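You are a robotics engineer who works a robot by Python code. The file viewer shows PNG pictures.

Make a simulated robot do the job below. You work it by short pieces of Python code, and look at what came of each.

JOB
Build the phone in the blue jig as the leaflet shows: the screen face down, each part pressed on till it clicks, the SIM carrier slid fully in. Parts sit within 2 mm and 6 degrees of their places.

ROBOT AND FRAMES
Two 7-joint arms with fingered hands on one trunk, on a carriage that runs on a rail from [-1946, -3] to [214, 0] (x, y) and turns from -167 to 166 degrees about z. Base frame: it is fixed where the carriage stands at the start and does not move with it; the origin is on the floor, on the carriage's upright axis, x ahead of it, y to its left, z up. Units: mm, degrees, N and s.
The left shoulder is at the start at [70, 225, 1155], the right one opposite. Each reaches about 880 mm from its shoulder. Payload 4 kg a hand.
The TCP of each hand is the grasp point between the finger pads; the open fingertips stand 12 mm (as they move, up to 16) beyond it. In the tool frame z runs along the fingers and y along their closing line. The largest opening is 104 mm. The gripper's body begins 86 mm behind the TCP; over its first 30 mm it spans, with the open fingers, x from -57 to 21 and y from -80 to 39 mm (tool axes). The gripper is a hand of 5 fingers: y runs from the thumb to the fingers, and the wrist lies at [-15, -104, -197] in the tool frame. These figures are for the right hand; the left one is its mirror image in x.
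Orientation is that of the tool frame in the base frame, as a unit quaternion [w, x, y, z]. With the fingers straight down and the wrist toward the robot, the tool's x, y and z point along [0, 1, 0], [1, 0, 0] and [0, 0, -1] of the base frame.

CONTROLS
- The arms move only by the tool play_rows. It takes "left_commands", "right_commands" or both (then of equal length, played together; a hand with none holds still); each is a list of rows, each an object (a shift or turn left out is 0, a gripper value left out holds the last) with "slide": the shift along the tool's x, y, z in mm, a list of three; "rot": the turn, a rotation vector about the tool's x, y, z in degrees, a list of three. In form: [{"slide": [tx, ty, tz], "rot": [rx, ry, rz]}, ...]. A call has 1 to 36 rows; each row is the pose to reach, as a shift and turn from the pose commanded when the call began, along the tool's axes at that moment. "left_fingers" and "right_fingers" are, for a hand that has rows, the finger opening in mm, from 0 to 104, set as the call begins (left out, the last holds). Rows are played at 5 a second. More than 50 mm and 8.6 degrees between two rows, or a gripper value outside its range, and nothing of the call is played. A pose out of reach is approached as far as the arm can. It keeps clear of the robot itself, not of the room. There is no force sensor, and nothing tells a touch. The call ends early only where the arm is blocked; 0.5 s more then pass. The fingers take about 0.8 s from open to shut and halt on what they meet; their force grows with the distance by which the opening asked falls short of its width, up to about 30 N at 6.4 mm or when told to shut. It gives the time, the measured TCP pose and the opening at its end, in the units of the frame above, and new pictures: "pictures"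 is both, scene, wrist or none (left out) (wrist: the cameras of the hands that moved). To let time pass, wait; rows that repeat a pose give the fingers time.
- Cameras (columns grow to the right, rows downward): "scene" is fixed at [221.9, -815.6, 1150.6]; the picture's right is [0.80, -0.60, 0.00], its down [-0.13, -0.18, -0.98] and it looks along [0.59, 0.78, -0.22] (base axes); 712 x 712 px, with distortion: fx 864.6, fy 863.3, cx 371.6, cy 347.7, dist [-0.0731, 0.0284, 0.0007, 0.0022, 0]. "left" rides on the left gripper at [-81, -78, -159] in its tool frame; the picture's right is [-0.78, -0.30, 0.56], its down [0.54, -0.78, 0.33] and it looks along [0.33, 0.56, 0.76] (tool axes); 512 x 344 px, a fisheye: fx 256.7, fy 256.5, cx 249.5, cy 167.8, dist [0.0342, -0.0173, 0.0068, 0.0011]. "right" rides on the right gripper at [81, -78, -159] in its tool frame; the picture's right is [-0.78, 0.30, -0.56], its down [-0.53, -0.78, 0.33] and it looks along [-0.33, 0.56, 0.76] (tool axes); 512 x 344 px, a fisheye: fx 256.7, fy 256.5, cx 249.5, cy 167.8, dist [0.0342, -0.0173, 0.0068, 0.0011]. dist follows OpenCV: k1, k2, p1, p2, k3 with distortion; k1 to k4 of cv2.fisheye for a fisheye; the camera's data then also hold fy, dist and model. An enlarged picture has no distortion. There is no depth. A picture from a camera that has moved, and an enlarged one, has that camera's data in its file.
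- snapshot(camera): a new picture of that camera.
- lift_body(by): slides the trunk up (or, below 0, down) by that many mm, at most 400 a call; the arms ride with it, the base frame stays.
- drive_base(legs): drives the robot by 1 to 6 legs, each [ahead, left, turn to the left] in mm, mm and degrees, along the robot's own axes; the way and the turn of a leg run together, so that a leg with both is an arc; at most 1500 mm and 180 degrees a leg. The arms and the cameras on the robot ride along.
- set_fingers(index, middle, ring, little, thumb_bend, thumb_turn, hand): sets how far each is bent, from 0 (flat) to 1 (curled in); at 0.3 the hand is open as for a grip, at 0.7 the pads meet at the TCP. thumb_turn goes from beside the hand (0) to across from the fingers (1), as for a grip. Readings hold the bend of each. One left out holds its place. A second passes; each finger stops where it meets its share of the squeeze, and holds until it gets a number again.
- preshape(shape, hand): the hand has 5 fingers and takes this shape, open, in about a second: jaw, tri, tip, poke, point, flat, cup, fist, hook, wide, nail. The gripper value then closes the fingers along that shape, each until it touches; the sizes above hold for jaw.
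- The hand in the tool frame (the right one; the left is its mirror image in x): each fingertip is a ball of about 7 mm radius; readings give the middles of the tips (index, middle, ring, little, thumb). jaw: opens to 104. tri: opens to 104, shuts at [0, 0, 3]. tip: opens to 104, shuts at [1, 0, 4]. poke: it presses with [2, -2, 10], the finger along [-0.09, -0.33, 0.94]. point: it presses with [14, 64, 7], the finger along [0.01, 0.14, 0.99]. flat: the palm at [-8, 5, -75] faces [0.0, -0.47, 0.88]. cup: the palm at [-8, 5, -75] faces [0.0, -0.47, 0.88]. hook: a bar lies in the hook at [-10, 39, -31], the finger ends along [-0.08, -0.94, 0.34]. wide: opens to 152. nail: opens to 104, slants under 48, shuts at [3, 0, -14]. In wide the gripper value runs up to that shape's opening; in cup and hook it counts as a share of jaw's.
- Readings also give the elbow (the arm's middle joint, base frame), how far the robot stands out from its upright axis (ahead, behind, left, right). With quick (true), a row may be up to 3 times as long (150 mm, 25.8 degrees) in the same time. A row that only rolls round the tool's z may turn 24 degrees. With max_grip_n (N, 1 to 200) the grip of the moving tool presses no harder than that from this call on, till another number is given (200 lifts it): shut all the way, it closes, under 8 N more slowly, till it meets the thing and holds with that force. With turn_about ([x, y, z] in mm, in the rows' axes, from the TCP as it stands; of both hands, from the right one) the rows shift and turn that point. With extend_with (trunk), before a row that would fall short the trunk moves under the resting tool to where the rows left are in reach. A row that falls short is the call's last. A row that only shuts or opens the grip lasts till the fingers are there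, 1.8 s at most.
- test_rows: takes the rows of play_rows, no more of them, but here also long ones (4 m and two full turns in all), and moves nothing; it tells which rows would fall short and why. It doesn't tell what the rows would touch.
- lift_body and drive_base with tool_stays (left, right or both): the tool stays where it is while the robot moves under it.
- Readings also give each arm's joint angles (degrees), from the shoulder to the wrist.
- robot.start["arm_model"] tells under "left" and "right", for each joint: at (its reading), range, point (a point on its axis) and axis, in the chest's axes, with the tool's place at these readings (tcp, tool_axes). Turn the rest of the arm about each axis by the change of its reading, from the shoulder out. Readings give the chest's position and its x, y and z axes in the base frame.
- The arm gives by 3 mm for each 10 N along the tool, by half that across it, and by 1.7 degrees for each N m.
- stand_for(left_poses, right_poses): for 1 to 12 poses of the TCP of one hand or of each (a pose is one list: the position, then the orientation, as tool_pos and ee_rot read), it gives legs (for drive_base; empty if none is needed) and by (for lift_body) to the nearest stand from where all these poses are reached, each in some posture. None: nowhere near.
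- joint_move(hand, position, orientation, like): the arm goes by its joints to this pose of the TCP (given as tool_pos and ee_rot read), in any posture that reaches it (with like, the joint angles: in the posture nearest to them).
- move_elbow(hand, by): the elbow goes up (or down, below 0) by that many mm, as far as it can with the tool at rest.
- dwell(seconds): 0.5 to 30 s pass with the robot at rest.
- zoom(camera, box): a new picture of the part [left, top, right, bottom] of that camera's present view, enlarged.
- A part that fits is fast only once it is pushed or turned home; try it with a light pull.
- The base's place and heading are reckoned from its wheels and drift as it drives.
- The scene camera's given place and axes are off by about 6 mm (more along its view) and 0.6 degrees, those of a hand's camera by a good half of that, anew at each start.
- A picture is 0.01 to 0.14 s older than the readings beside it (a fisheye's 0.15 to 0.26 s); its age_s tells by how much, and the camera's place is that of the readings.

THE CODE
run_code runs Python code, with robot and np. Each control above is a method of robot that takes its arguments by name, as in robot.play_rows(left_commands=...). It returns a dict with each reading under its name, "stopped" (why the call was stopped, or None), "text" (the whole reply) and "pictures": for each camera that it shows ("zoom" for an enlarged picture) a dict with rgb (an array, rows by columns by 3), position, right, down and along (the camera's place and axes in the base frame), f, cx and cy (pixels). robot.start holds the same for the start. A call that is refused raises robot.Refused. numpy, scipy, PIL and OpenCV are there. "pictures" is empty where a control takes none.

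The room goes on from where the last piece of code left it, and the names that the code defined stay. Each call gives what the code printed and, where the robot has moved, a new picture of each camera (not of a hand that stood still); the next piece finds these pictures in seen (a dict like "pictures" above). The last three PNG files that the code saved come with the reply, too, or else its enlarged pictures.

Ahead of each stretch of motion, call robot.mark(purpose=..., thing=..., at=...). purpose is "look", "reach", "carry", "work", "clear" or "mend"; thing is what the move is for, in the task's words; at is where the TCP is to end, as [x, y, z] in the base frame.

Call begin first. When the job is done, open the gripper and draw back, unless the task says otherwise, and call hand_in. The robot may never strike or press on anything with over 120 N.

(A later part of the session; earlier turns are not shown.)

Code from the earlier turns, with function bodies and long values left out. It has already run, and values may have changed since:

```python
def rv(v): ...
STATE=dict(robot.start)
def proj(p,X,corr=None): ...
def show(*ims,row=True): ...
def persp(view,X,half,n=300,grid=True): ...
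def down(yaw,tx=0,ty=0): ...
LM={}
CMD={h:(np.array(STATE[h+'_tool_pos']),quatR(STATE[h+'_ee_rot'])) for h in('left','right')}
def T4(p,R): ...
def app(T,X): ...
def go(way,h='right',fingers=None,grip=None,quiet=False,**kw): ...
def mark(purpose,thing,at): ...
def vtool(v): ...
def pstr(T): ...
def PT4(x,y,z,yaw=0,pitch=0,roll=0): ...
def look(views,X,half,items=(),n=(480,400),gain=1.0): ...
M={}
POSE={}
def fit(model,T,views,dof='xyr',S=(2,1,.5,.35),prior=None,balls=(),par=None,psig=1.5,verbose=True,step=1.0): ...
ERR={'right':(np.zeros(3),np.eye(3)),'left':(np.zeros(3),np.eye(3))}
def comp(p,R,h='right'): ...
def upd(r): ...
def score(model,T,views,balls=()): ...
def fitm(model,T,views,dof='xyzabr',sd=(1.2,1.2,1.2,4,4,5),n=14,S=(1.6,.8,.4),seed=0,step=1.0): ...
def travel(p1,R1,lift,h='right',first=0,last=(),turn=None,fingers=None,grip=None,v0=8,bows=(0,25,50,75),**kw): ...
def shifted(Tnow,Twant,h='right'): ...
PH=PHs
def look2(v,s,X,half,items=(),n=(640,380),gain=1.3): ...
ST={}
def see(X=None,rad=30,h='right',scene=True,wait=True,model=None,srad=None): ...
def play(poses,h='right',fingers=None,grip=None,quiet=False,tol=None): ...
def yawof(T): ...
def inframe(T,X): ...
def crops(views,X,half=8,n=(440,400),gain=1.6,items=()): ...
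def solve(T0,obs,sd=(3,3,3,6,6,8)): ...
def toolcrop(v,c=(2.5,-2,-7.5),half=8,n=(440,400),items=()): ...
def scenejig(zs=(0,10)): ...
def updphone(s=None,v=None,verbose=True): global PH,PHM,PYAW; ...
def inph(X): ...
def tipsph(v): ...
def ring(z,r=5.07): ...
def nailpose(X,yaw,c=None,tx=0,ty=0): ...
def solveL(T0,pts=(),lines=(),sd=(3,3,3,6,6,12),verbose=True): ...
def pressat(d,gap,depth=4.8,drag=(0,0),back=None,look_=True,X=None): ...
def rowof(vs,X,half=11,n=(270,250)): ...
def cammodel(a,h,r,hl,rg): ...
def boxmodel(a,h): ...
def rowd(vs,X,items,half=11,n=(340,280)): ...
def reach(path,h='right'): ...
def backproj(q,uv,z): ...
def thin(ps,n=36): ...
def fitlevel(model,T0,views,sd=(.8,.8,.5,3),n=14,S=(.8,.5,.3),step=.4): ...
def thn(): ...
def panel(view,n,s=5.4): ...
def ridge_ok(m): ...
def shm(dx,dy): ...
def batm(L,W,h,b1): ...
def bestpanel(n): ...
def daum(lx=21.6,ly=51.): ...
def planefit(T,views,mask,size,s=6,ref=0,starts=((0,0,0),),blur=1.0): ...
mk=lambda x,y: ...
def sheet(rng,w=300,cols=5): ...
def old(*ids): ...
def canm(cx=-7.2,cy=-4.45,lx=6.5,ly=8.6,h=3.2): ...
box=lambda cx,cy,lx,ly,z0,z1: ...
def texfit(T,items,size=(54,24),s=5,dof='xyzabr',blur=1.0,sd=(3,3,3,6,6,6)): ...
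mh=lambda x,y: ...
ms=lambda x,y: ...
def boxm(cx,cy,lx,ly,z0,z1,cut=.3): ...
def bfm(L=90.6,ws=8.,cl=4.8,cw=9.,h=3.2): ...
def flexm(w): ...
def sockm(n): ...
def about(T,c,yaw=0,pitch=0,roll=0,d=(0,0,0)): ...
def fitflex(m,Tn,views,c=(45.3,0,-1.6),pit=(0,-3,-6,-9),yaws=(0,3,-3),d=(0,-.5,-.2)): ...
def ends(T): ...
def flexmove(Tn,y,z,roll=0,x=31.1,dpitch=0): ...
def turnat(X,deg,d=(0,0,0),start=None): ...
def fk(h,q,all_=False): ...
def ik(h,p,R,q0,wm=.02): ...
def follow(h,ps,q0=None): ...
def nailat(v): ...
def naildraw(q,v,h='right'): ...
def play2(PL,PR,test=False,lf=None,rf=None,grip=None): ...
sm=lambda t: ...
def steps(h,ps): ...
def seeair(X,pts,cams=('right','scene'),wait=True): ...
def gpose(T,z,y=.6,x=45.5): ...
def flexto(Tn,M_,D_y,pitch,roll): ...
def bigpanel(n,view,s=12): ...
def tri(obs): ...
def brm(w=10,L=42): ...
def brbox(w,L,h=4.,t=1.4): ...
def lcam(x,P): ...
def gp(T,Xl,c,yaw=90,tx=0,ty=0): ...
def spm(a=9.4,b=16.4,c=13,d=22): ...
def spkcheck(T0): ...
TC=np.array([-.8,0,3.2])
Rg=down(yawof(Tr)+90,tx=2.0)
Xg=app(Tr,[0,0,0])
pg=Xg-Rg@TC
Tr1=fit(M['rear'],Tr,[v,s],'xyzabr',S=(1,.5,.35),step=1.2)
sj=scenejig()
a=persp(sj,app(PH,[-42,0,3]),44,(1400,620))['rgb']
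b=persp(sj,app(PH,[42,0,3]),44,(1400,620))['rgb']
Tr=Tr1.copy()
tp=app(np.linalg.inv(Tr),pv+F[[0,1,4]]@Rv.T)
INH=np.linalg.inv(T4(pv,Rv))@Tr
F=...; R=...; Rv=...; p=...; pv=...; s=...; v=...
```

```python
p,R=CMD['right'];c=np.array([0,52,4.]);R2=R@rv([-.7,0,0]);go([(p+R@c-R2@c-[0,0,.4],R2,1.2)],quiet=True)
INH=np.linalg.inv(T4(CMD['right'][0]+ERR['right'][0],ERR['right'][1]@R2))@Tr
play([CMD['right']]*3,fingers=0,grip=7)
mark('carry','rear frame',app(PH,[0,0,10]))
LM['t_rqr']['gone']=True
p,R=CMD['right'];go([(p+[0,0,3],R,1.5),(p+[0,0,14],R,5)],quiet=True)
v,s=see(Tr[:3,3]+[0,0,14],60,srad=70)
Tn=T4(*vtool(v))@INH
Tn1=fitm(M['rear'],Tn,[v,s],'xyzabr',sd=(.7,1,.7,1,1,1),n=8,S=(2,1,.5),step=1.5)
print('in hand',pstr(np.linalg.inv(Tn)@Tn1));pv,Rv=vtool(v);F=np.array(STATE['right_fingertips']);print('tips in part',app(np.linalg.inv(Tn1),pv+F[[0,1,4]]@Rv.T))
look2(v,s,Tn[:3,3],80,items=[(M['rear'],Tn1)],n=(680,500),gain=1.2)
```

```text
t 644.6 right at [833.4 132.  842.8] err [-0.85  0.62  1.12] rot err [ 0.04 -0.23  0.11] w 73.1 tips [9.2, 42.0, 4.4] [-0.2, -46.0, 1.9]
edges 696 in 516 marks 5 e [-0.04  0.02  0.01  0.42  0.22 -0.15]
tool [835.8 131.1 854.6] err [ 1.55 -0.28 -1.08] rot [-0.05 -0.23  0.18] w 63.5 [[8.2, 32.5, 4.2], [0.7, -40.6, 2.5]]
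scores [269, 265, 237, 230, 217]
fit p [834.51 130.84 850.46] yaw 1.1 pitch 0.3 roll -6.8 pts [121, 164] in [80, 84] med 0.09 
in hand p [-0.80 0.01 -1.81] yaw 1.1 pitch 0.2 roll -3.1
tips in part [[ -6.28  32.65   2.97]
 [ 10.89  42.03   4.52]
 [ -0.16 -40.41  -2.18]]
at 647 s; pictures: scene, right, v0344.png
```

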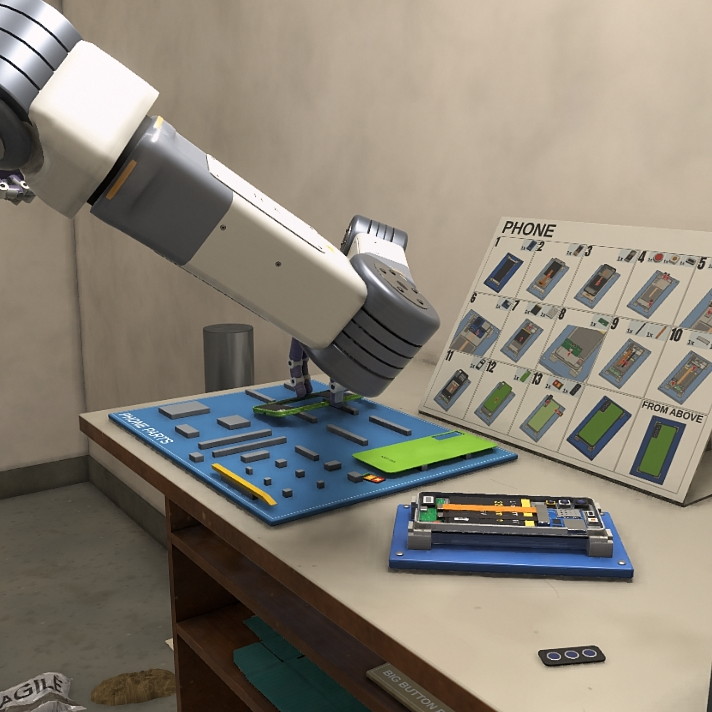

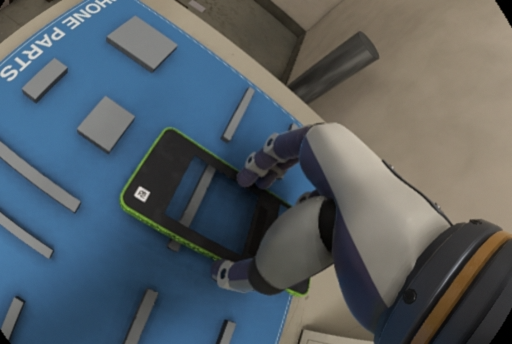

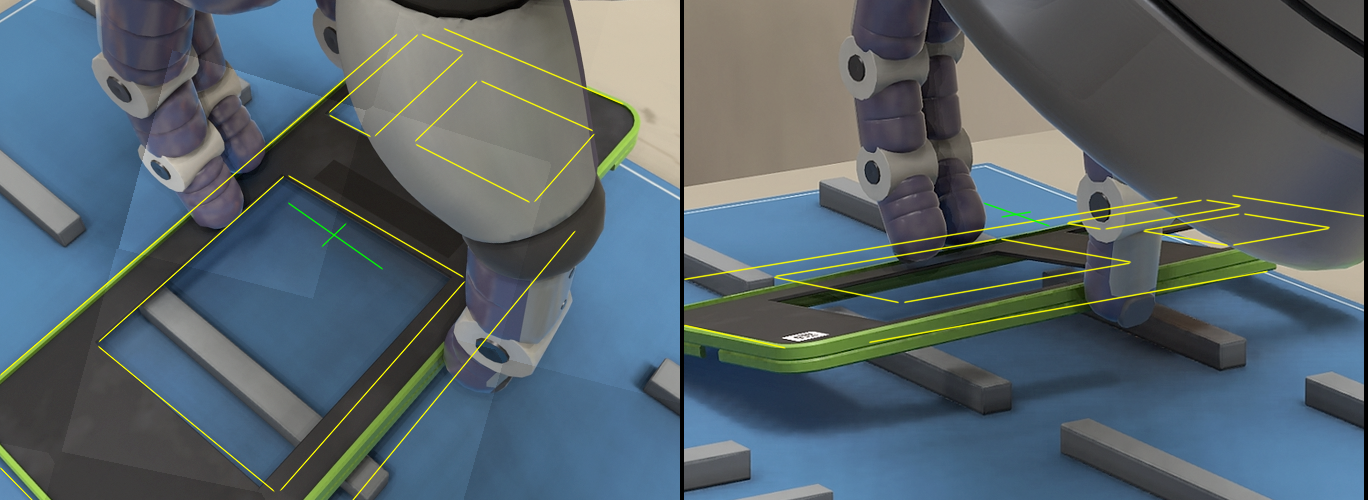

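```python
best=[]
for dy in(3,6):
  for z,ro in((842,-10),(843,-13),(845,-10)):
    T=fit(M['rear'],PT4(834.5,130.7+dy,z,0,0,ro),[v,s],'xyzabr',S=(3,2,1,.5),step=1.5,verbose=False);best.append((score(M['rear'],T,[v,s]),T))
best.sort(key=lambda b:-b[0]);Tn1=best[0][1];print([round(b[0]) for b in best],pstr(Tn1))
print('tips in part',app(np.linalg.inv(Tn1),pv+F[[0,1,4]]@Rv.T));print(app(Tn1,[[0,38.7,-5.4],[0,38.7,.9],[0,-38.7,-5.4],[0,30,-1]]))
look2(v,s,Tn[:3,3],80,items=[(M['rear'],Tn1)],n=(680,500),gain=1.2)
```

```text
[436, 418, 407, 407, 387, 342] p [835.11 134.06 846.82] yaw -0.2 pitch -0.9 roll -10.3
tips in part [[ -7.59  28.4    8.13]
 [  9.36  38.12   9.98]
 [  0.31 -44.01  -1.7 ]]
[[835.44 171.16 834.57]
 [835.35 172.29 840.77]
 [834.93  95.02 848.46]
 [835.32 163.39 840.46]]
at 647 s; pictures: v0345.png
```

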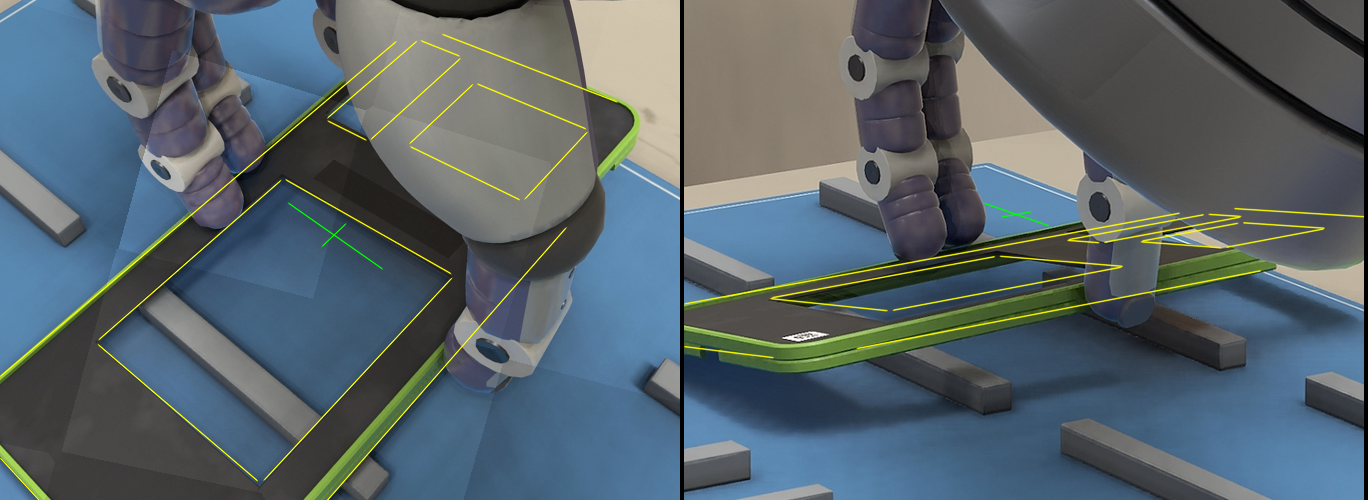

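```python
qh,qs=[persp(w_,Tn[:3,3],80,(680,500)) for w_ in(v,s)]
Tn1=solveL(Tn1,pts=[(qh,(-51.5,28.2,0),(98,345)),(qh,(12.5,28.2,0),(287,177)),(qh,(12.5,-28,0),(447,280)),(qh,(-51.5,-28,0),(262,484)),(qs,(-51.5,28.2,0),(87,303)),(qs,(12.5,28.2,0),(313,251)),(qs,(-51.5,-28,0),(209,319))],sd=(5,5,5,8,5,5))
Tn1=fit(M['rear'],Tn1,[v,s],'xyzabr',S=(.8,.5,.35),step=1.2)
print('tips in part',app(np.linalg.inv(Tn1),pv+F[[0,1,4]]@Rv.T));print(app(Tn1,[[0,38.7,-5.4],[0,38.7,.9],[0,-38.7,-5.4],[0,30,-1]]),F)
look2(v,s,Tn[:3,3],80,items=[(M['rear'],Tn1)],n=(680,500),gain=1.2)
show(rowd([v,s],app(Tn1,[0,38,0]),[],half=24,n=(680,460)))
```

```text
solved p [835.32 134.13 846.28] yaw -0.2 pitch -2.2 roll -9.3 res [-0.16 -0.47 -0.97 -0.2   1.68 -0.86  0.07  0.55 -0.42 -0.09  0.28  0.75 -0.72  0.27]
fit p [835.13 134.49 846.18] yaw -0.3 pitch -2.4 roll -9.3 pts [333, 411] in [226, 270] med 0.07 
tips in part [[ -7.56  27.96   8.37]
 [  9.37  37.82   9.61]
 [  0.57 -44.57  -0.35]]
[[835.83 171.81 834.61]
 [835.57 172.83 840.82]
 [834.86  95.43 847.1 ]
 [835.54 163.93 840.35]] [[  8.2  32.5   4.2]
 [ -8.8  42.3   3.7]
 [-24.8  -3.7 -65.3]
 [-36.8  -4.8 -70.7]
 [  0.7 -40.6   2.5]]
at 647 s; pictures: v0346.png, v0347.png
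```

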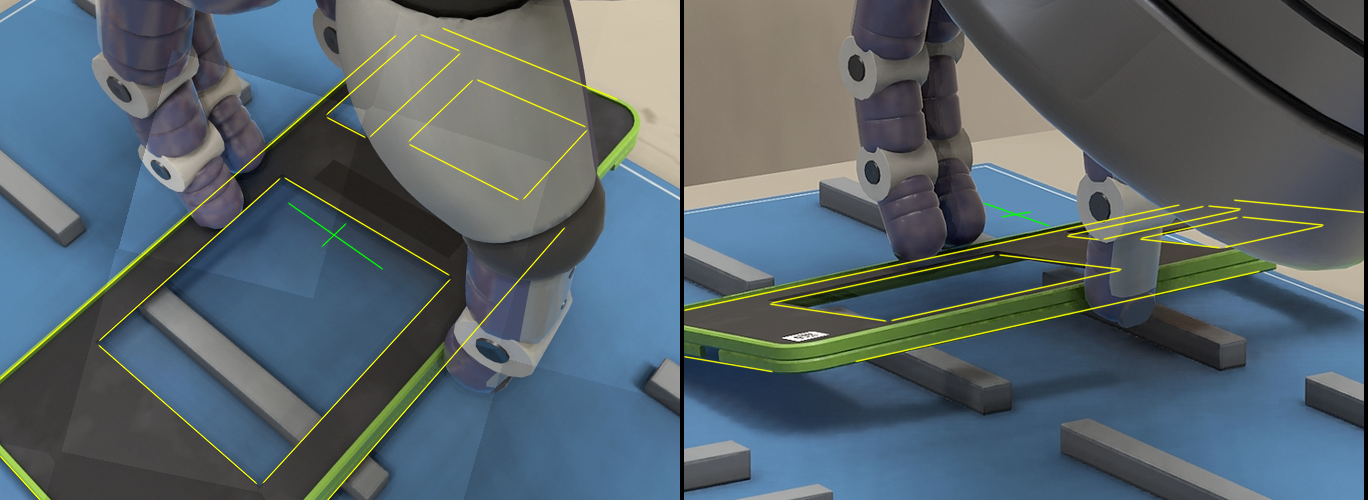

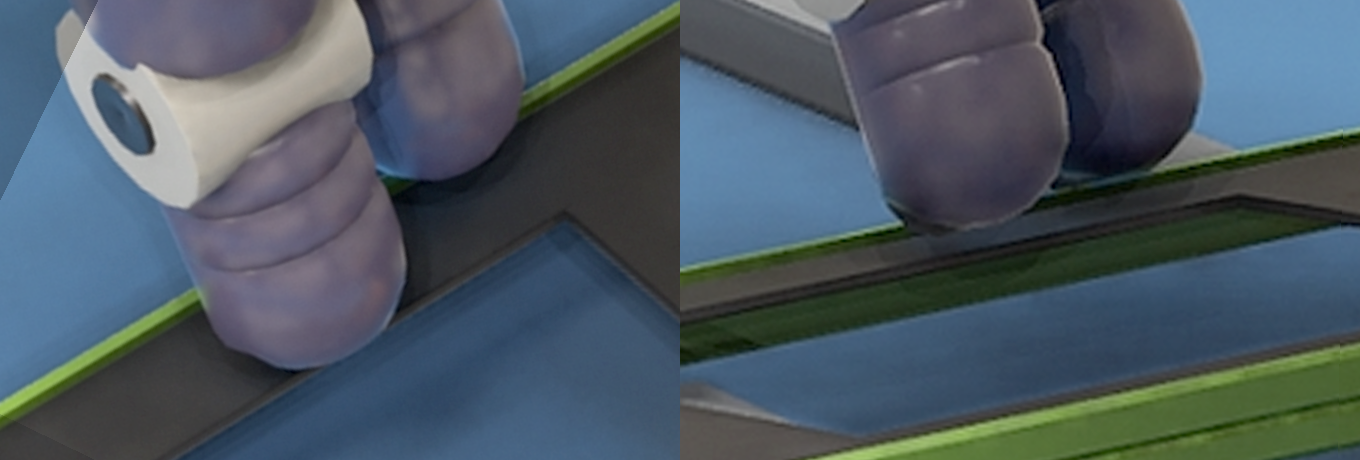

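```python
import inspect
print(STATE['right_fingertips'],STATE['right_grip_width'])
r=robot.snapshot(camera='right')
from PIL import Image
Image.fromarray(r['pictures']['right']['rgb']).resize((1024,688),Image.LANCZOS).save('a.png')
r=robot.snapshot(camera='scene')
Image.fromarray(r['pictures']['scene']['rgb']).save('b.png')
```

```text
[[8.2, 32.5, 4.2], [-8.8, 42.3, 3.7], [-24.8, -3.7, -65.3], [-36.8, -4.8, -70.7], [0.7, -40.6, 2.5]] 63.5
at 647 s; pictures: a.png, b.png
```

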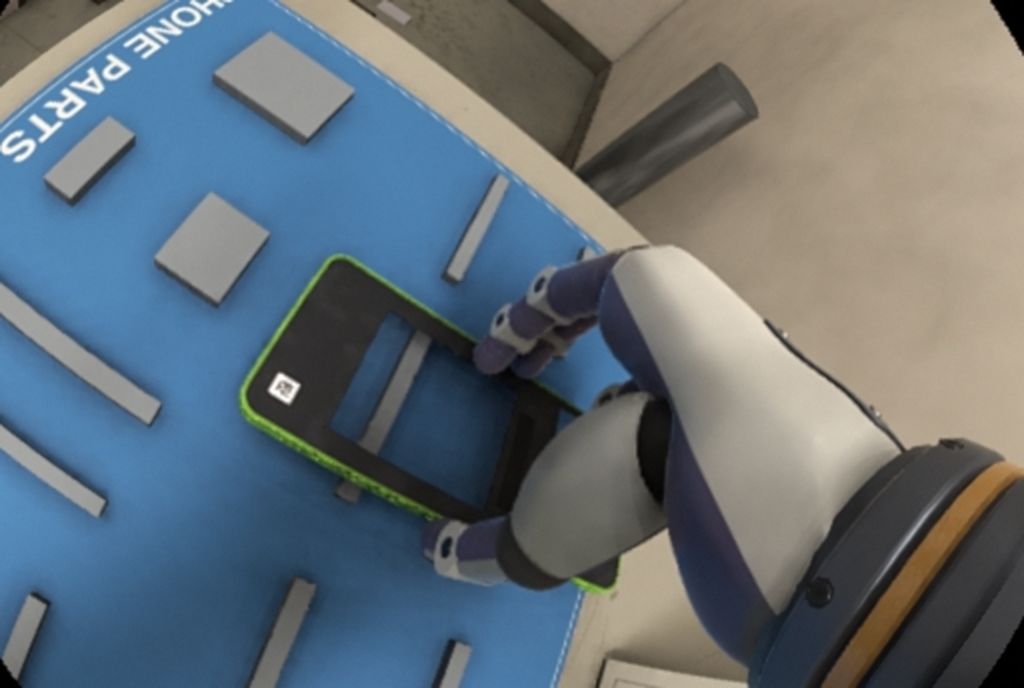

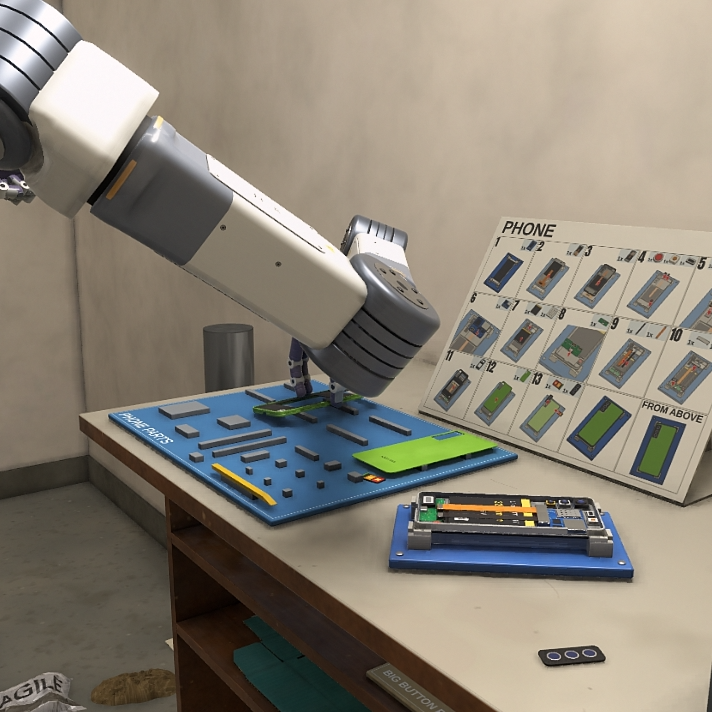

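```python
print(ST['B1'],ST['B2'])
print(pstr(Tn1))
v,s=see([835,134,846],rad=85,wait=False,srad=85)
T=fit(M['rear'],Tn1,[v,s],'xyzabr',S=(.8,.4,.3),balls=v['balls'])
p,R=vtool(v)
tips=p+np.array(STATE['right_fingertips'])@R.T
print(tips[[0,1,4]]);print(app(np.linalg.inv(T),tips[[0,1,4]]))
look([v],[835,134,846],60,[(M['rear'],T)],n=(1000,800),gain=1.4)
look([s],[835,134,846],60,[(M['rear'],T)],n=(1000,500),gain=1.4)
print(M['rear'] if len(str(M['rear']))<1500 else type(M['rear']))
```

```text
[802.78 128.93   7.66  78.19] [868.19 129.07   7.66  78.19]
p [835.13 134.49 846.18] yaw -0.3 pitch -2.4 roll -9.3
edges 718 in 604 marks 5 e [-0.05  0.03  0.01  0.41  0.26 -0.11]
tool [835.79 131.14 854.65] err [ 1.54 -0.23 -1.03] rot [-0.05 -0.23  0.18] w 63.5 [[8.2, 32.5, 4.2], [0.7, -40.6, 2.5]]
fit p [835.11 134.55 846.18] yaw -0.3 pitch -2.4 roll -9.3 pts [402, 488] in [269, 345] med 0.06 
[[827.57 163.53 849.65]
 [844.56 173.36 849.99]
 [835.15  90.5  853.11]]
[[ -7.55  27.94   8.43]
 [  9.38  37.8    9.66]
 [  0.58 -44.59  -0.31]]
[(array([ 82.91, -28.7 ,   0.86]), array([82.91, 28.7 ,  0.86]), np.float64(-5.378578729811154)), (array([72.91, 38.7 ,  0.86]), array([-72.91,  38.7 ,   0.86]), np.float64(-5.378578729811154)), (array([-82.91,  28.7 ,   0.86]), array([-82.91, -28.7 ,   0.86]), np.float64(-5.378578729811154)), (array([-67.  , -38.7 ,   0.86]), array([ 43.  , -38.7 ,   0.86]), np.float64(-5.378578729811154)), (array([ 12.49, -26.97,   0.  ]), array([12.49, 27.18,  0.  ]), None), (array([11.49, 28.18,  0.  ]), array([-50.53,  28.18,   0.  ]), None), (array([-51.53,  27.18,   0.  ]), array([-51.53, -26.97,   0.  ]), None), (array([-50.53, -27.97,   0.  ]), array([ 11.49, -27.97,   0.  ]), None), (array([78.05, 19.1 ,  0.  ]), array([78.05, 33.17,  0.  ]), None), (array([77.05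, 34.17,  0.  ]), array([36.88, 34.17,  0.  ]), None), (array([35.88, 33.17,  0.  ]), array([35.88, 19.1 ,  0.  ]), None), (array([36.88, 18.1 ,  0.  ]), array([77.05, 18.1 ,  0.  ]), None), (array([ 70.57, -26.91,   0.  ]), array([70.57,  7.18,  0.  ]), None), (array([69.57,  8.18,  0.  ]), array([41.41,  8.18,  0.  ]), None), (array([40.41,  7.18,  0.  ]), array([ 40.41, -26.91,   0.  ]), None), (array([ 41.41, -27.91,   0.  ]), array([ 69.57, -27.91,   0.  ]), None)]
at 647 s; pictures: v0348.png, v0349.png
```

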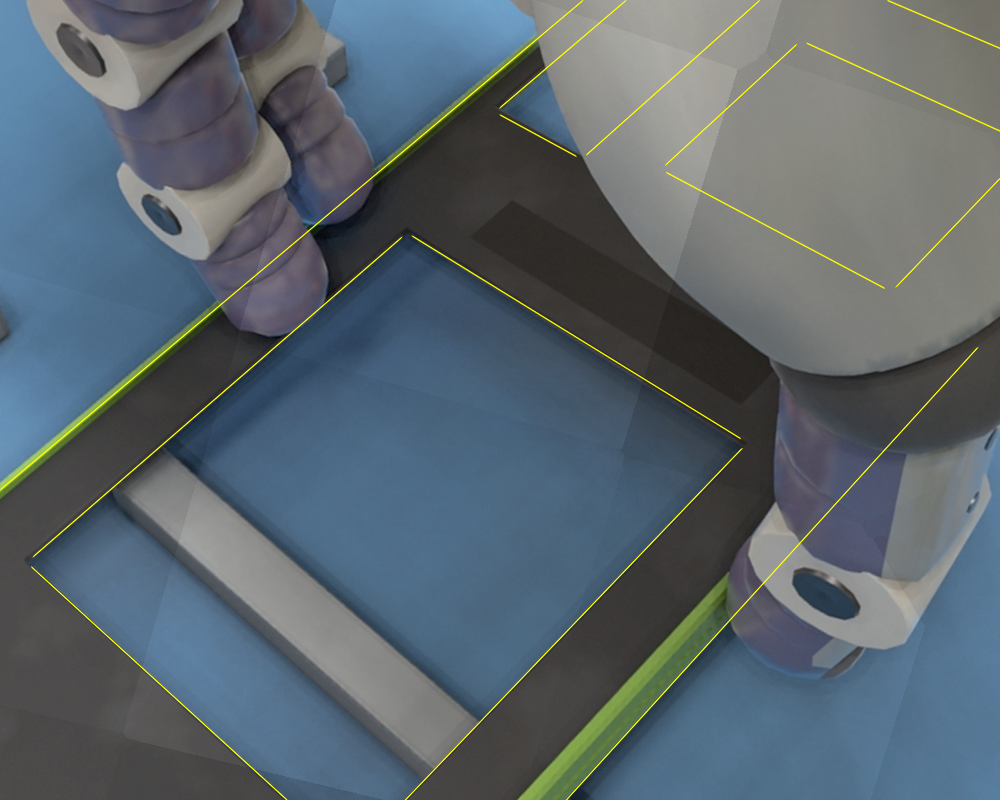

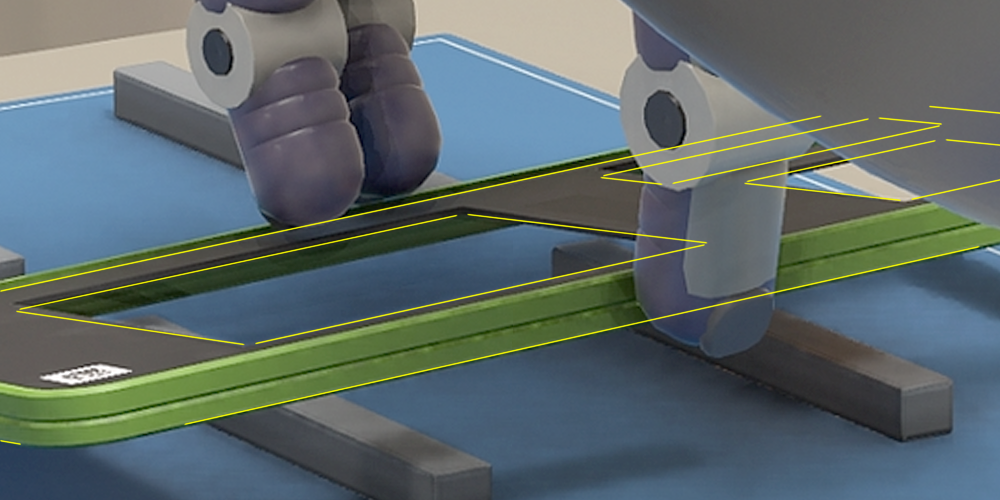

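```python
Tn1=T
Tw=PT4(835.3,129.0,841.4,0,0,0)
p1,R1=shifted(Tn1,PT4(835.2,133.0,845.6,-0.1,-0.8,-3))
p2,R2=shifted(Tn1,PT4(835.3,129.5,843.6,0,0,0))
p3,R3=shifted(Tn1,Tw)
mark('mend','rear frame',p3)
go([(p1,R1,2.5),(p2,R2,2.5),(p3,R3,1.5)],wmax=2.0)
v,s=see([835,130,841],rad=85,srad=85)
T=fit(M['rear'],Tw,[v,s],'xyzabr',S=(2,1,.5,.3),balls=v['balls'])
p,R=vtool(v);tips=p+np.array(STATE['right_fingertips'])@R.T
print(app(np.linalg.inv(T),tips[[0,1,4]]))
look([v],[835,130,841],60,[(M['rear'],T)],n=(1000,800),gain=1.4)
look([s],[835,130,841],60,[(M['rear'],T)],n=(1000,500),gain=1.4)
```

```text
t 648.6 right at [833.1 125.  850.3] err [-1.76  0.67  0.01] rot err [-0.1  -0.    0.02] w 63.5 tips [8.2, 32.5, 4.2] [1.8, -41.8, 3.8]
edges 709 in 632 marks 5 e [ 0.03 -0.01  0.01  1.59 -0.95 -0.81]
tool [835.   124.27 849.38] err [ 0.13 -0.05 -0.91] rot [-0.02  0.   -0.06] w 63.5 [[8.2, 32.5, 4.2], [1.8, -41.8, 3.8]]
fit p [833.68 129.12 841.85] yaw -0.7 pitch 0.3 roll 0.8 pts [403, 432] in [326, 279] med 0.05 
[[ -7.54  27.87   7.8 ]
 [  9.3   37.88   8.89]
 [  0.06 -45.76  -1.32]]
at 649 s; pictures: scene, right, v0350.png, v0351.png
```

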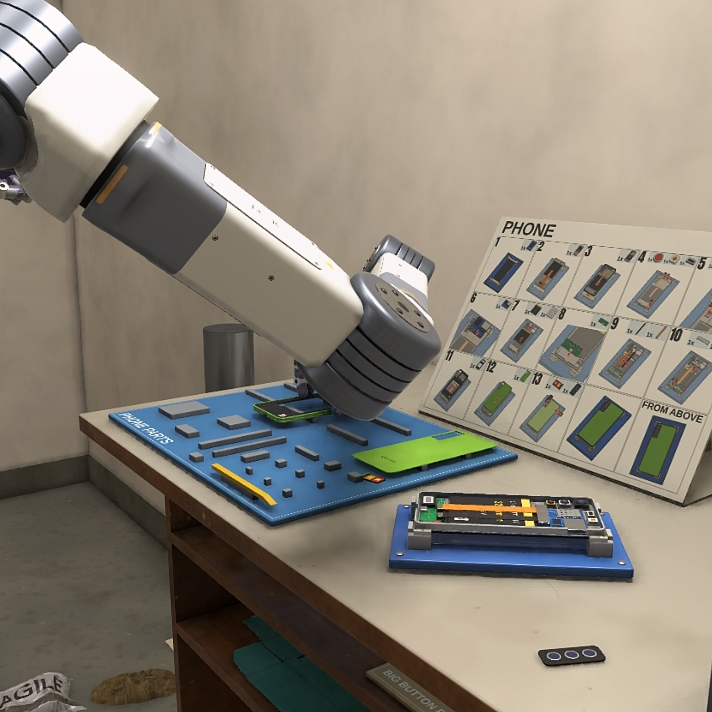

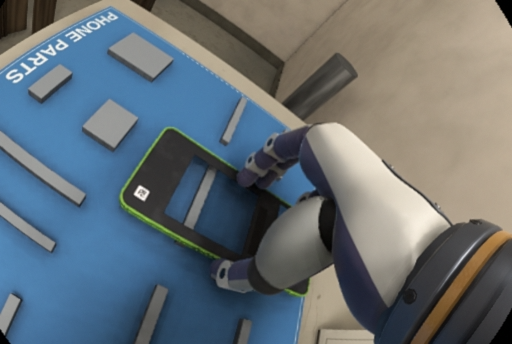

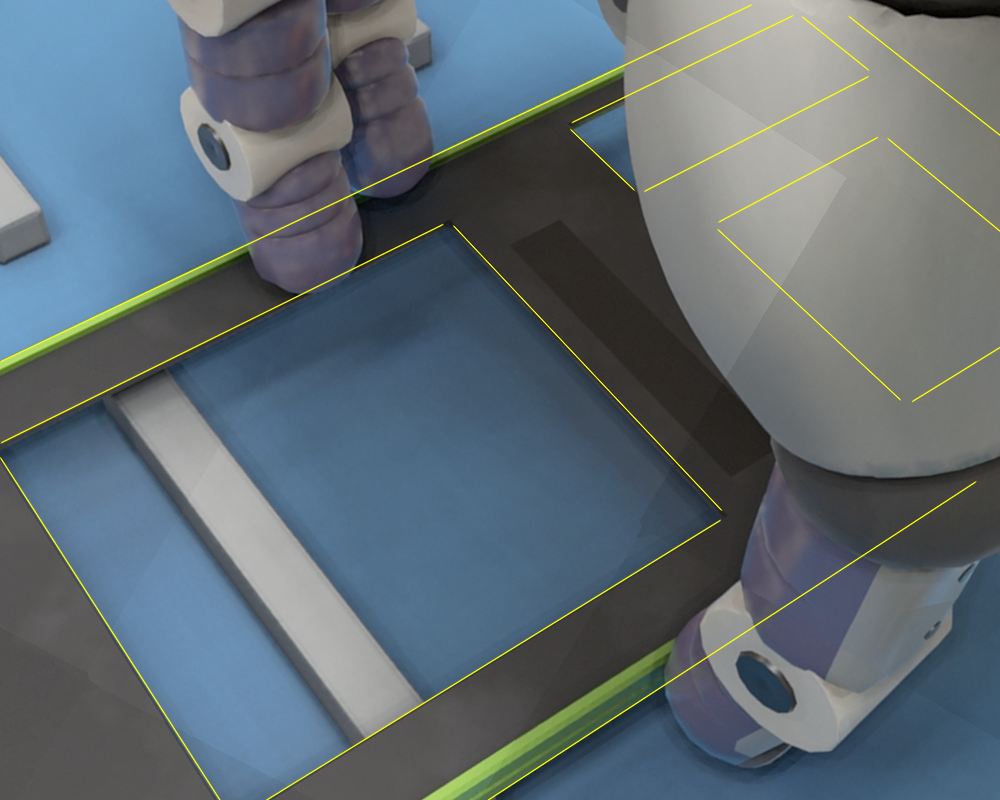

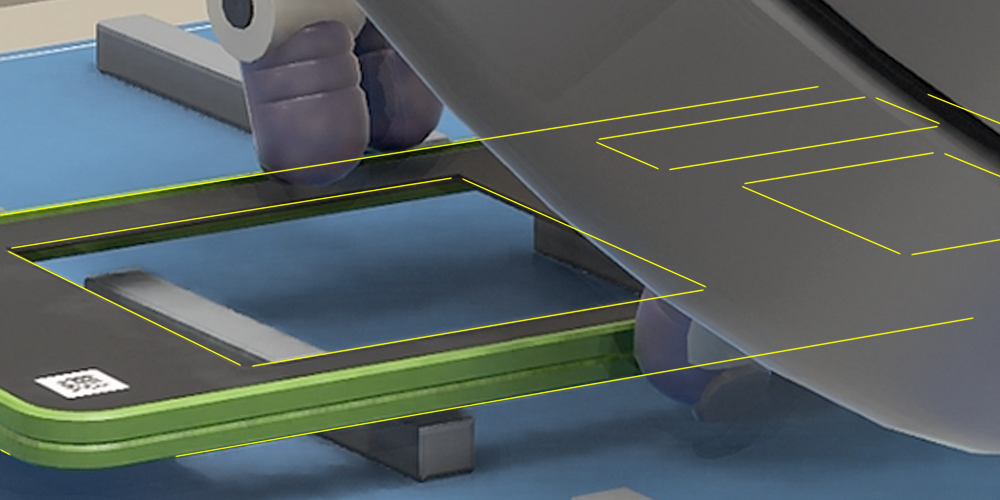

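```python
p,R=CMD['right']
mark('mend','rear frame',p+[0,0,-1.3])
go([(p+[0,-0.1,-1.3],R,1.3)],quiet=True)
play([CMD['right']]*3,fingers=94,quiet=True)
v,s=see([835,130,840],rad=85,srad=85,wait=False)
T=fit(M['rear'],PT4(833.7,129,839.7,-0.7,0,0),[v,s],'xyzabr',S=(2,1,.5,.3),balls=v['balls'])
p,R=vtool(v);tips=p+np.array(STATE['right_fingertips'])@R.T
print(STATE['right_fingertips']);print(app(np.linalg.inv(T),tips[[0,1,4]]))
look([v],[835,130,841],60,[(M['rear'],T)],n=(1000,800),gain=1.4)
look([s],[835,130,841],60,[(M['rear'],T)],n=(1000,500),gain=1.4)
```

```text
edges 699 in 632 marks 4 e [-0.02 -0.    0.01  0.26  0.2  -1.07]
tool [835.03 124.31 848.5 ] err [ 0.17  0.09 -0.49] rot [-0.02  0.02 -0.06] w 94.4 [[8.0, 54.4, 3.5], [0.0, -54.9, 2.3]]
fit p [834.39 130.02 838.07] yaw -1.7 pitch -0.7 roll -3.7 pts [293, 425] in [136, 275] med 0.09 
[[8.0, 54.4, 3.5], [-7.8, 54.0, 5.0], [-25.5, -6.2, -56.9], [-36.5, -9.8, -61.1], [0.0, -54.9, 2.3]]
[[ -8.99  47.25  18.05]
 [  6.7   47.84  15.7 ]
 [  2.56 -59.62  -3.37]]
at 651 s; pictures: scene, right, v0352.png, v0353.png
```

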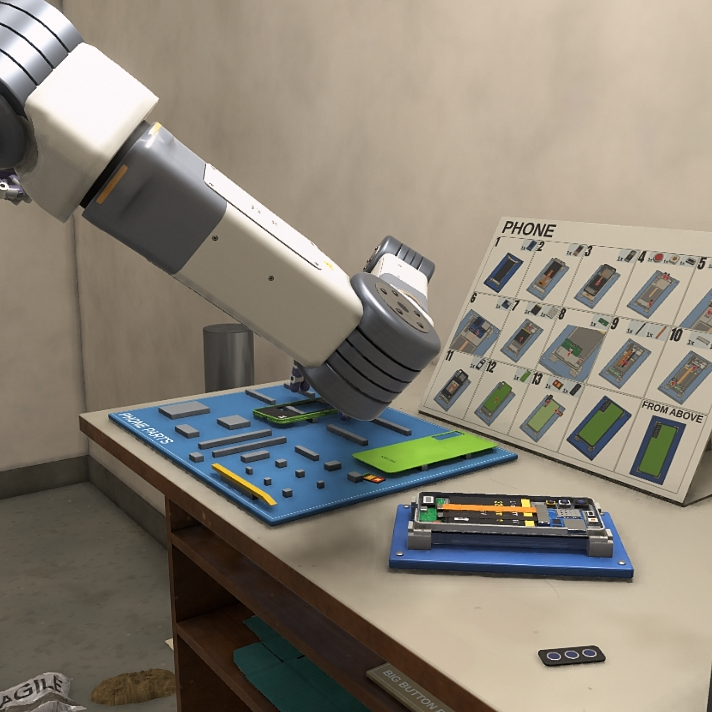

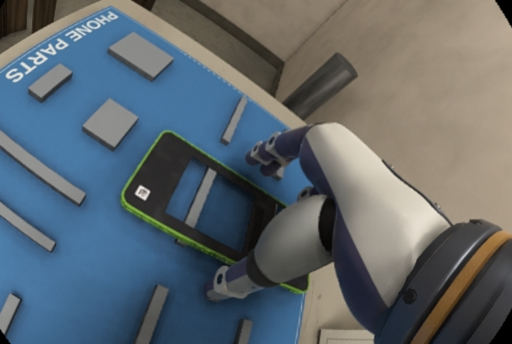

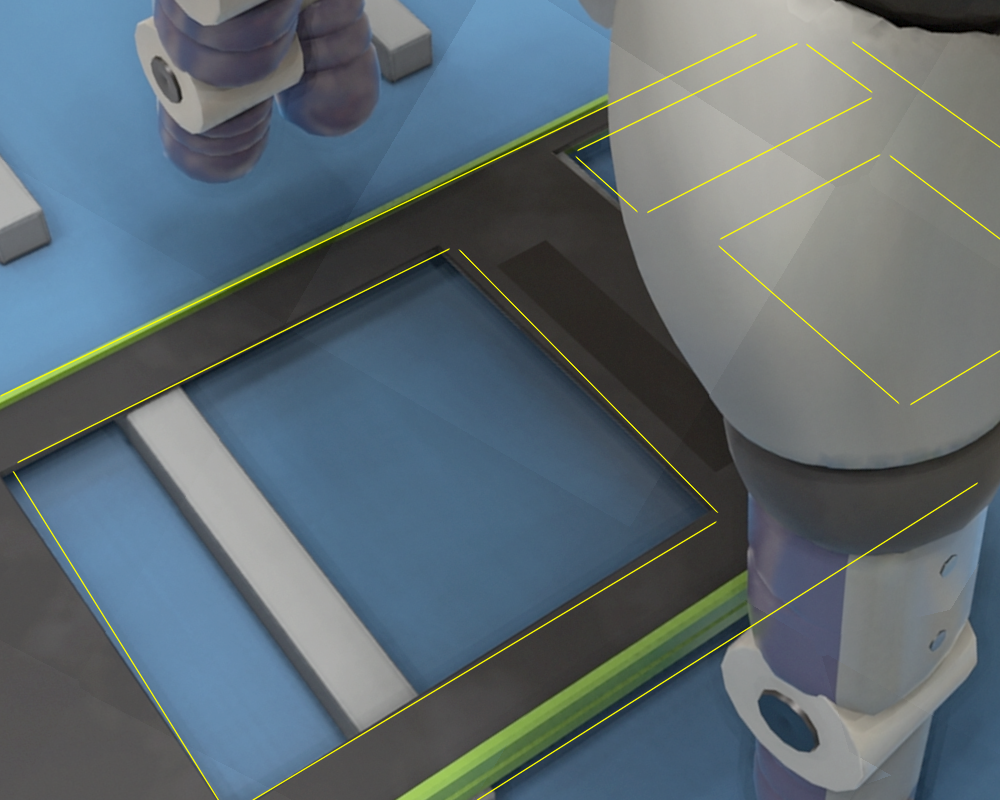

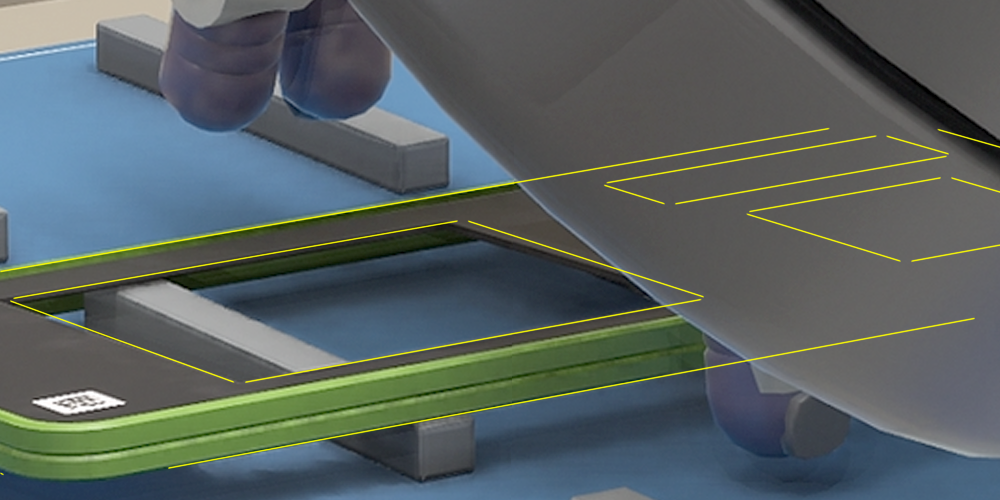

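```python
T=fitm(M['rear'],PT4(832.8,130.5,837.8,-1,0,-3.7),[v,s],n=10)
Tn2=T;vr,sr=v,s
print(app(np.linalg.inv(T),tips[[0,1,4]]))
look([v],[835,130,841],75,[(M['rear'],T)],n=(1000,800),gain=1.4)
look([s],[815,130,841],60,[(M['rear'],T)],n=(1000,500),gain=1.4)
print(app(T,[[0,38.7,.86],[0,38.7,-5.4],[0,-38.7,.86],[0,-38.7,-5.4]]))
```

```text
scores [709, 611, 449, 412, 402]
fit p [833.71 131.51 837.60] yaw 0.1 pitch 0.1 roll -3.7 pts [457, 475] in [405, 292] med 0.07 
[[ -6.95  45.99  18.37]
 [  8.78  46.07  16.19]
 [  1.3  -61.18  -3.02]]
[[833.64 170.19 835.94]
 [833.63 169.78 829.69]
 [833.79  92.95 840.98]
 [833.79  92.54 834.74]]
at 651 s; pictures: v0354.png, v0355.png
```

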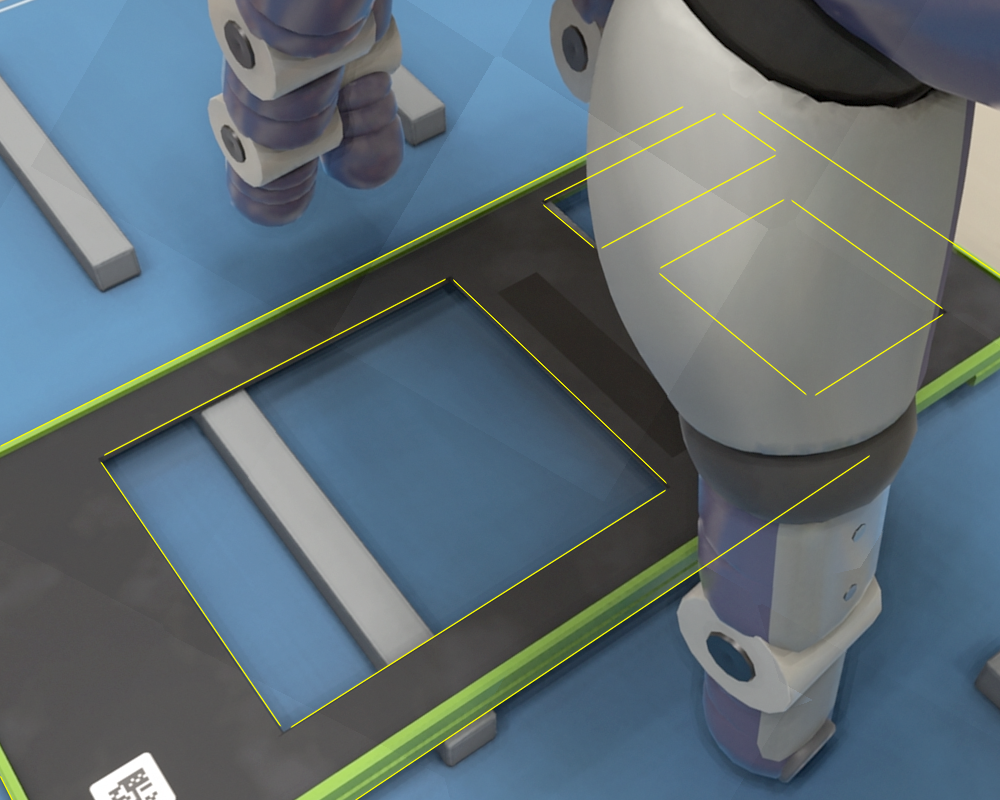

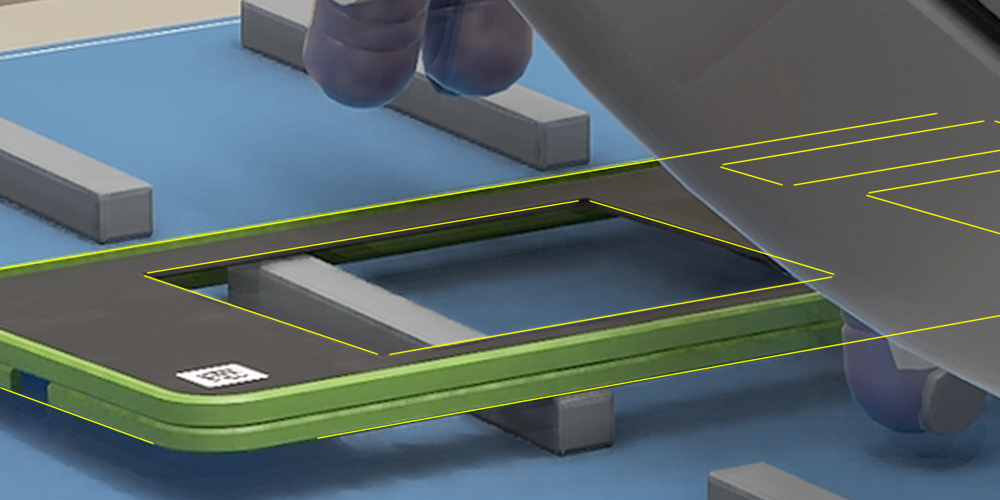

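```python
names=[k for k in globals() if not k.startswith('_')]
print(len(names));print(names[-140:])
old(345,346,347)
```

```text
574
['L_', 'W_', 'Xt', 'bay', 'Xd', 'bestpanel', 't', 'VS', 'daum', 'Td', 'minimize', 'gaussian_filter', 'planefit', 'mk', 'Td2', 'Td3', 'sheet', 'canm', 'ph', 'Td1', 'texfit', 'Tn1', 'mh', 'ms', 'Tn2', 'VDAU', 'p1', 'R1', 'Rp_', 'pv', 'Rv', 's0', 'Xo', 'sb', 'so', 'vo', 'VO', 'boxm', 'bfm', 'e', 'flexm', 'sdau', 'To', 'To1', 'Tn0', 'Tv', 'Tdau', 'SOCK', 'sockm', 'allsock', 'sf', 'vf', 'about', 'fitflex', 'ends', 'flexmove', 'turnat', 'am', 'CH', 'h', 'follow', 'NL', 'XA', 'RA', 'qA', 'm', 'psi', 'XL', 'XR', 'qL', 'eL', 'mL', 'qR', 'eR', 'mR', 'R0', 'pe', 'Tb1', 'INHL', 'play2', 'steps', 'pl', 'Rl', 'Rr', 'XR0', 'yr', 'RRh', 'XR1', 'PL', 'PR', 'XB', 'seeair', 'vl', 'bb', 'gpose', 'T3', 'T4_', 'dR', 'RLp', 'dL', 'plp', 'flexto', 'sk', 'vk', 'bigpanel', 'sl', 'C', 'brm', 'brbox', 'P3', 'U', 'lcam', 'big', 'big2', 'gp', 'Tk1', 'Xj', 'sj2', 'IN', 'Pv', 'Xi', 'way', 'spm', 'Ts1', 'qh', 'qs', 'L', 'pc', 'Rc', 'spkcheck', 'Tr', 'Tr1', 'TC', 'F', 'SJ10', 'dy', 'ro', 'tips', 'p3', 'R3']
at 651 s; pictures: v0356.png, v0357.png, v0358.png
```

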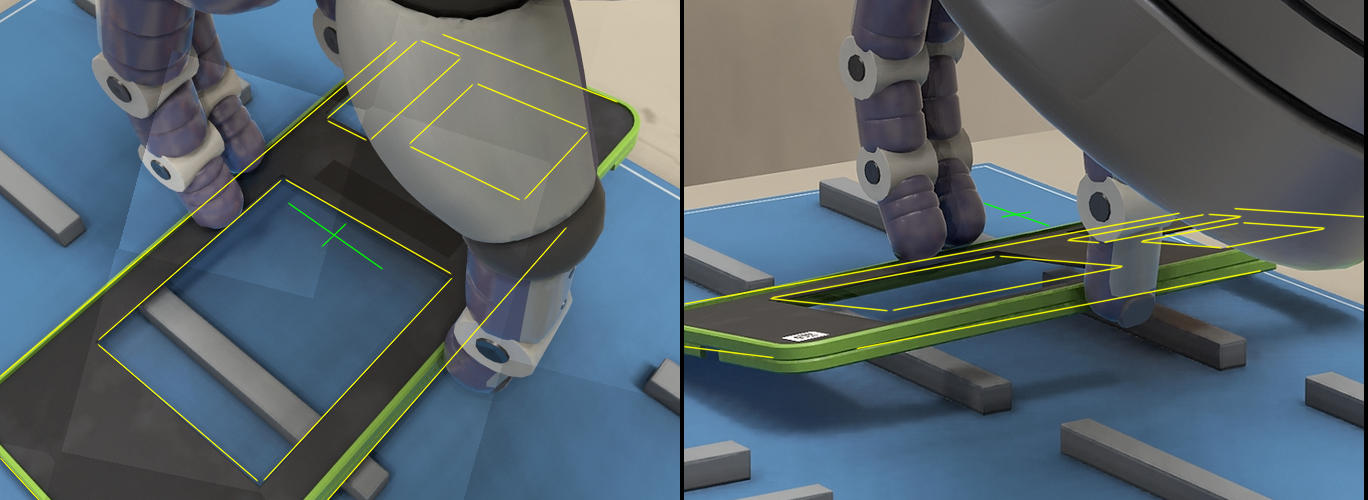

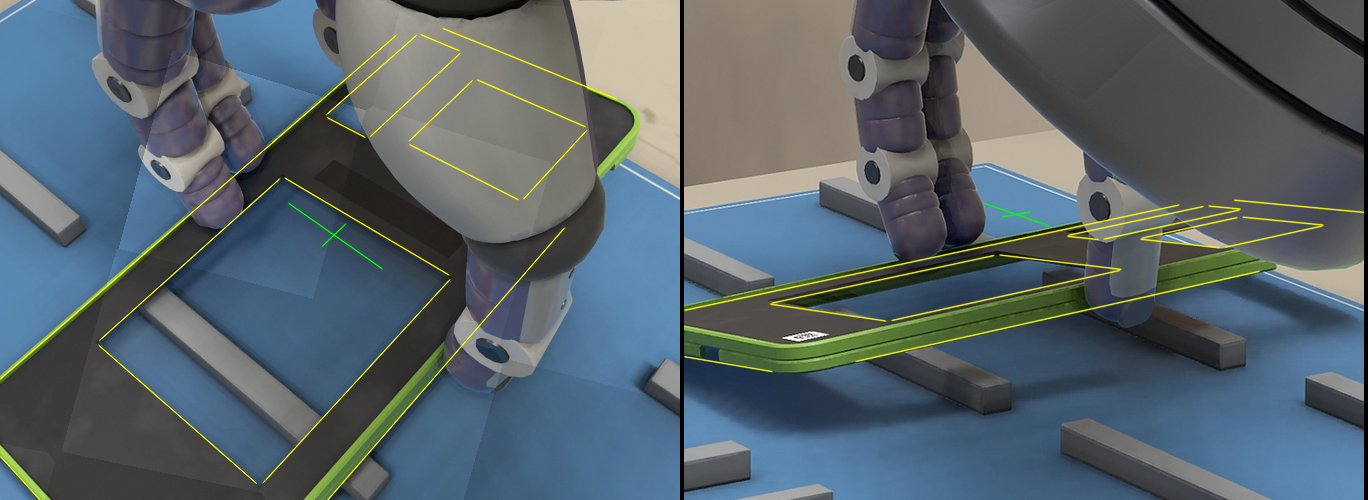

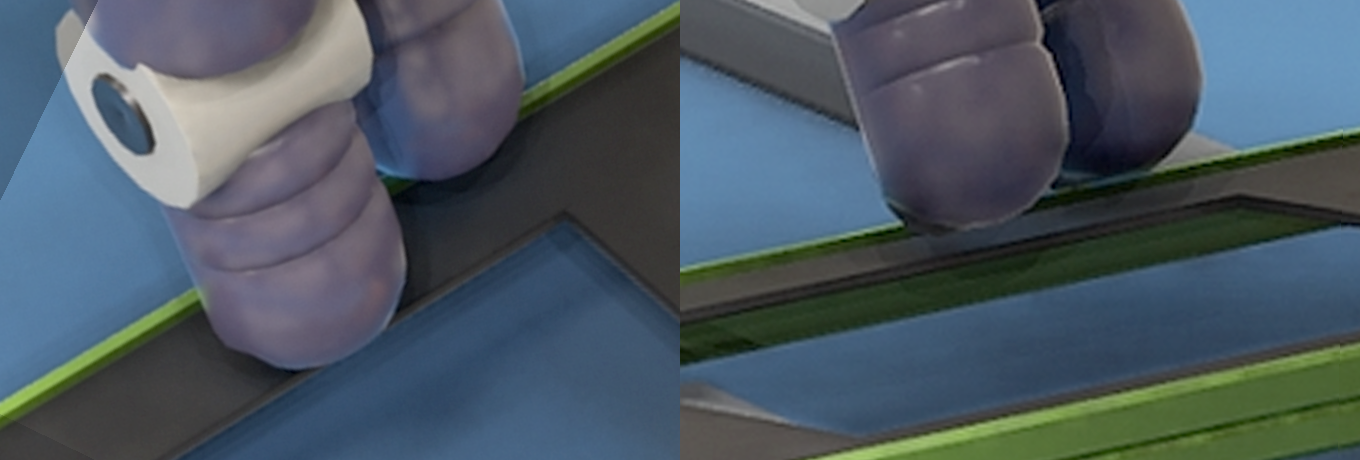

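```python
for w in (94,80,76):
    try: print(robot.test_rows(right_commands=[{}],right_fingers=w)['text'])
    except Exception as e: print('E',e)
print([k for k in names if 'TRI' in k.upper()])
v,s=vr,sr
ball=lambda c,r: None
p,R=vtool(v);tips=p+np.array(STATE['right_fingertips'])@R.T
q=persp(s,tips[:2].mean(0),22,(1000,600));q['rgb']=(255*(q['rgb']/255.)**(1/1.5)).astype(np.uint8)
import cv2
for c in tips[:2]:
    uv=proj(q,c[None])[0];d=np.linalg.norm(c-q['position']);cv2.circle(q['rgb'],tuple(int(round(a)) for a in uv),int(7.5*q['f']/d),(255,255,0),1)
show(q['rgb'])
```

```text
every row is in reach
right fingertips at the last pose, as now bent (base frame): [[827.0, 180.0, 853.0], [843.0, 179.0, 852.0], [862.0, 110.0, 903.0], [874.0, 107.0, 908.0], [835.0, 71.0, 838.0]]
every row is in reach
right fingertips at the last pose, as now bent (base frame): [[827.0, 180.0, 853.0], [843.0, 179.0, 852.0], [862.0, 110.0, 903.0], [874.0, 107.0, 908.0], [835.0, 71.0, 838.0]]
every row is in reach
right fingertips at the last pose, as now bent (base frame): [[827.0, 180.0, 853.0], [843.0, 179.0, 852.0], [862.0, 110.0, 903.0], [874.0, 107.0, 908.0], [835.0, 71.0, 838.0]]
['tri', 'tri_d', 'lil_matrix']
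at 651 s; pictures: scene, v0359.png
```

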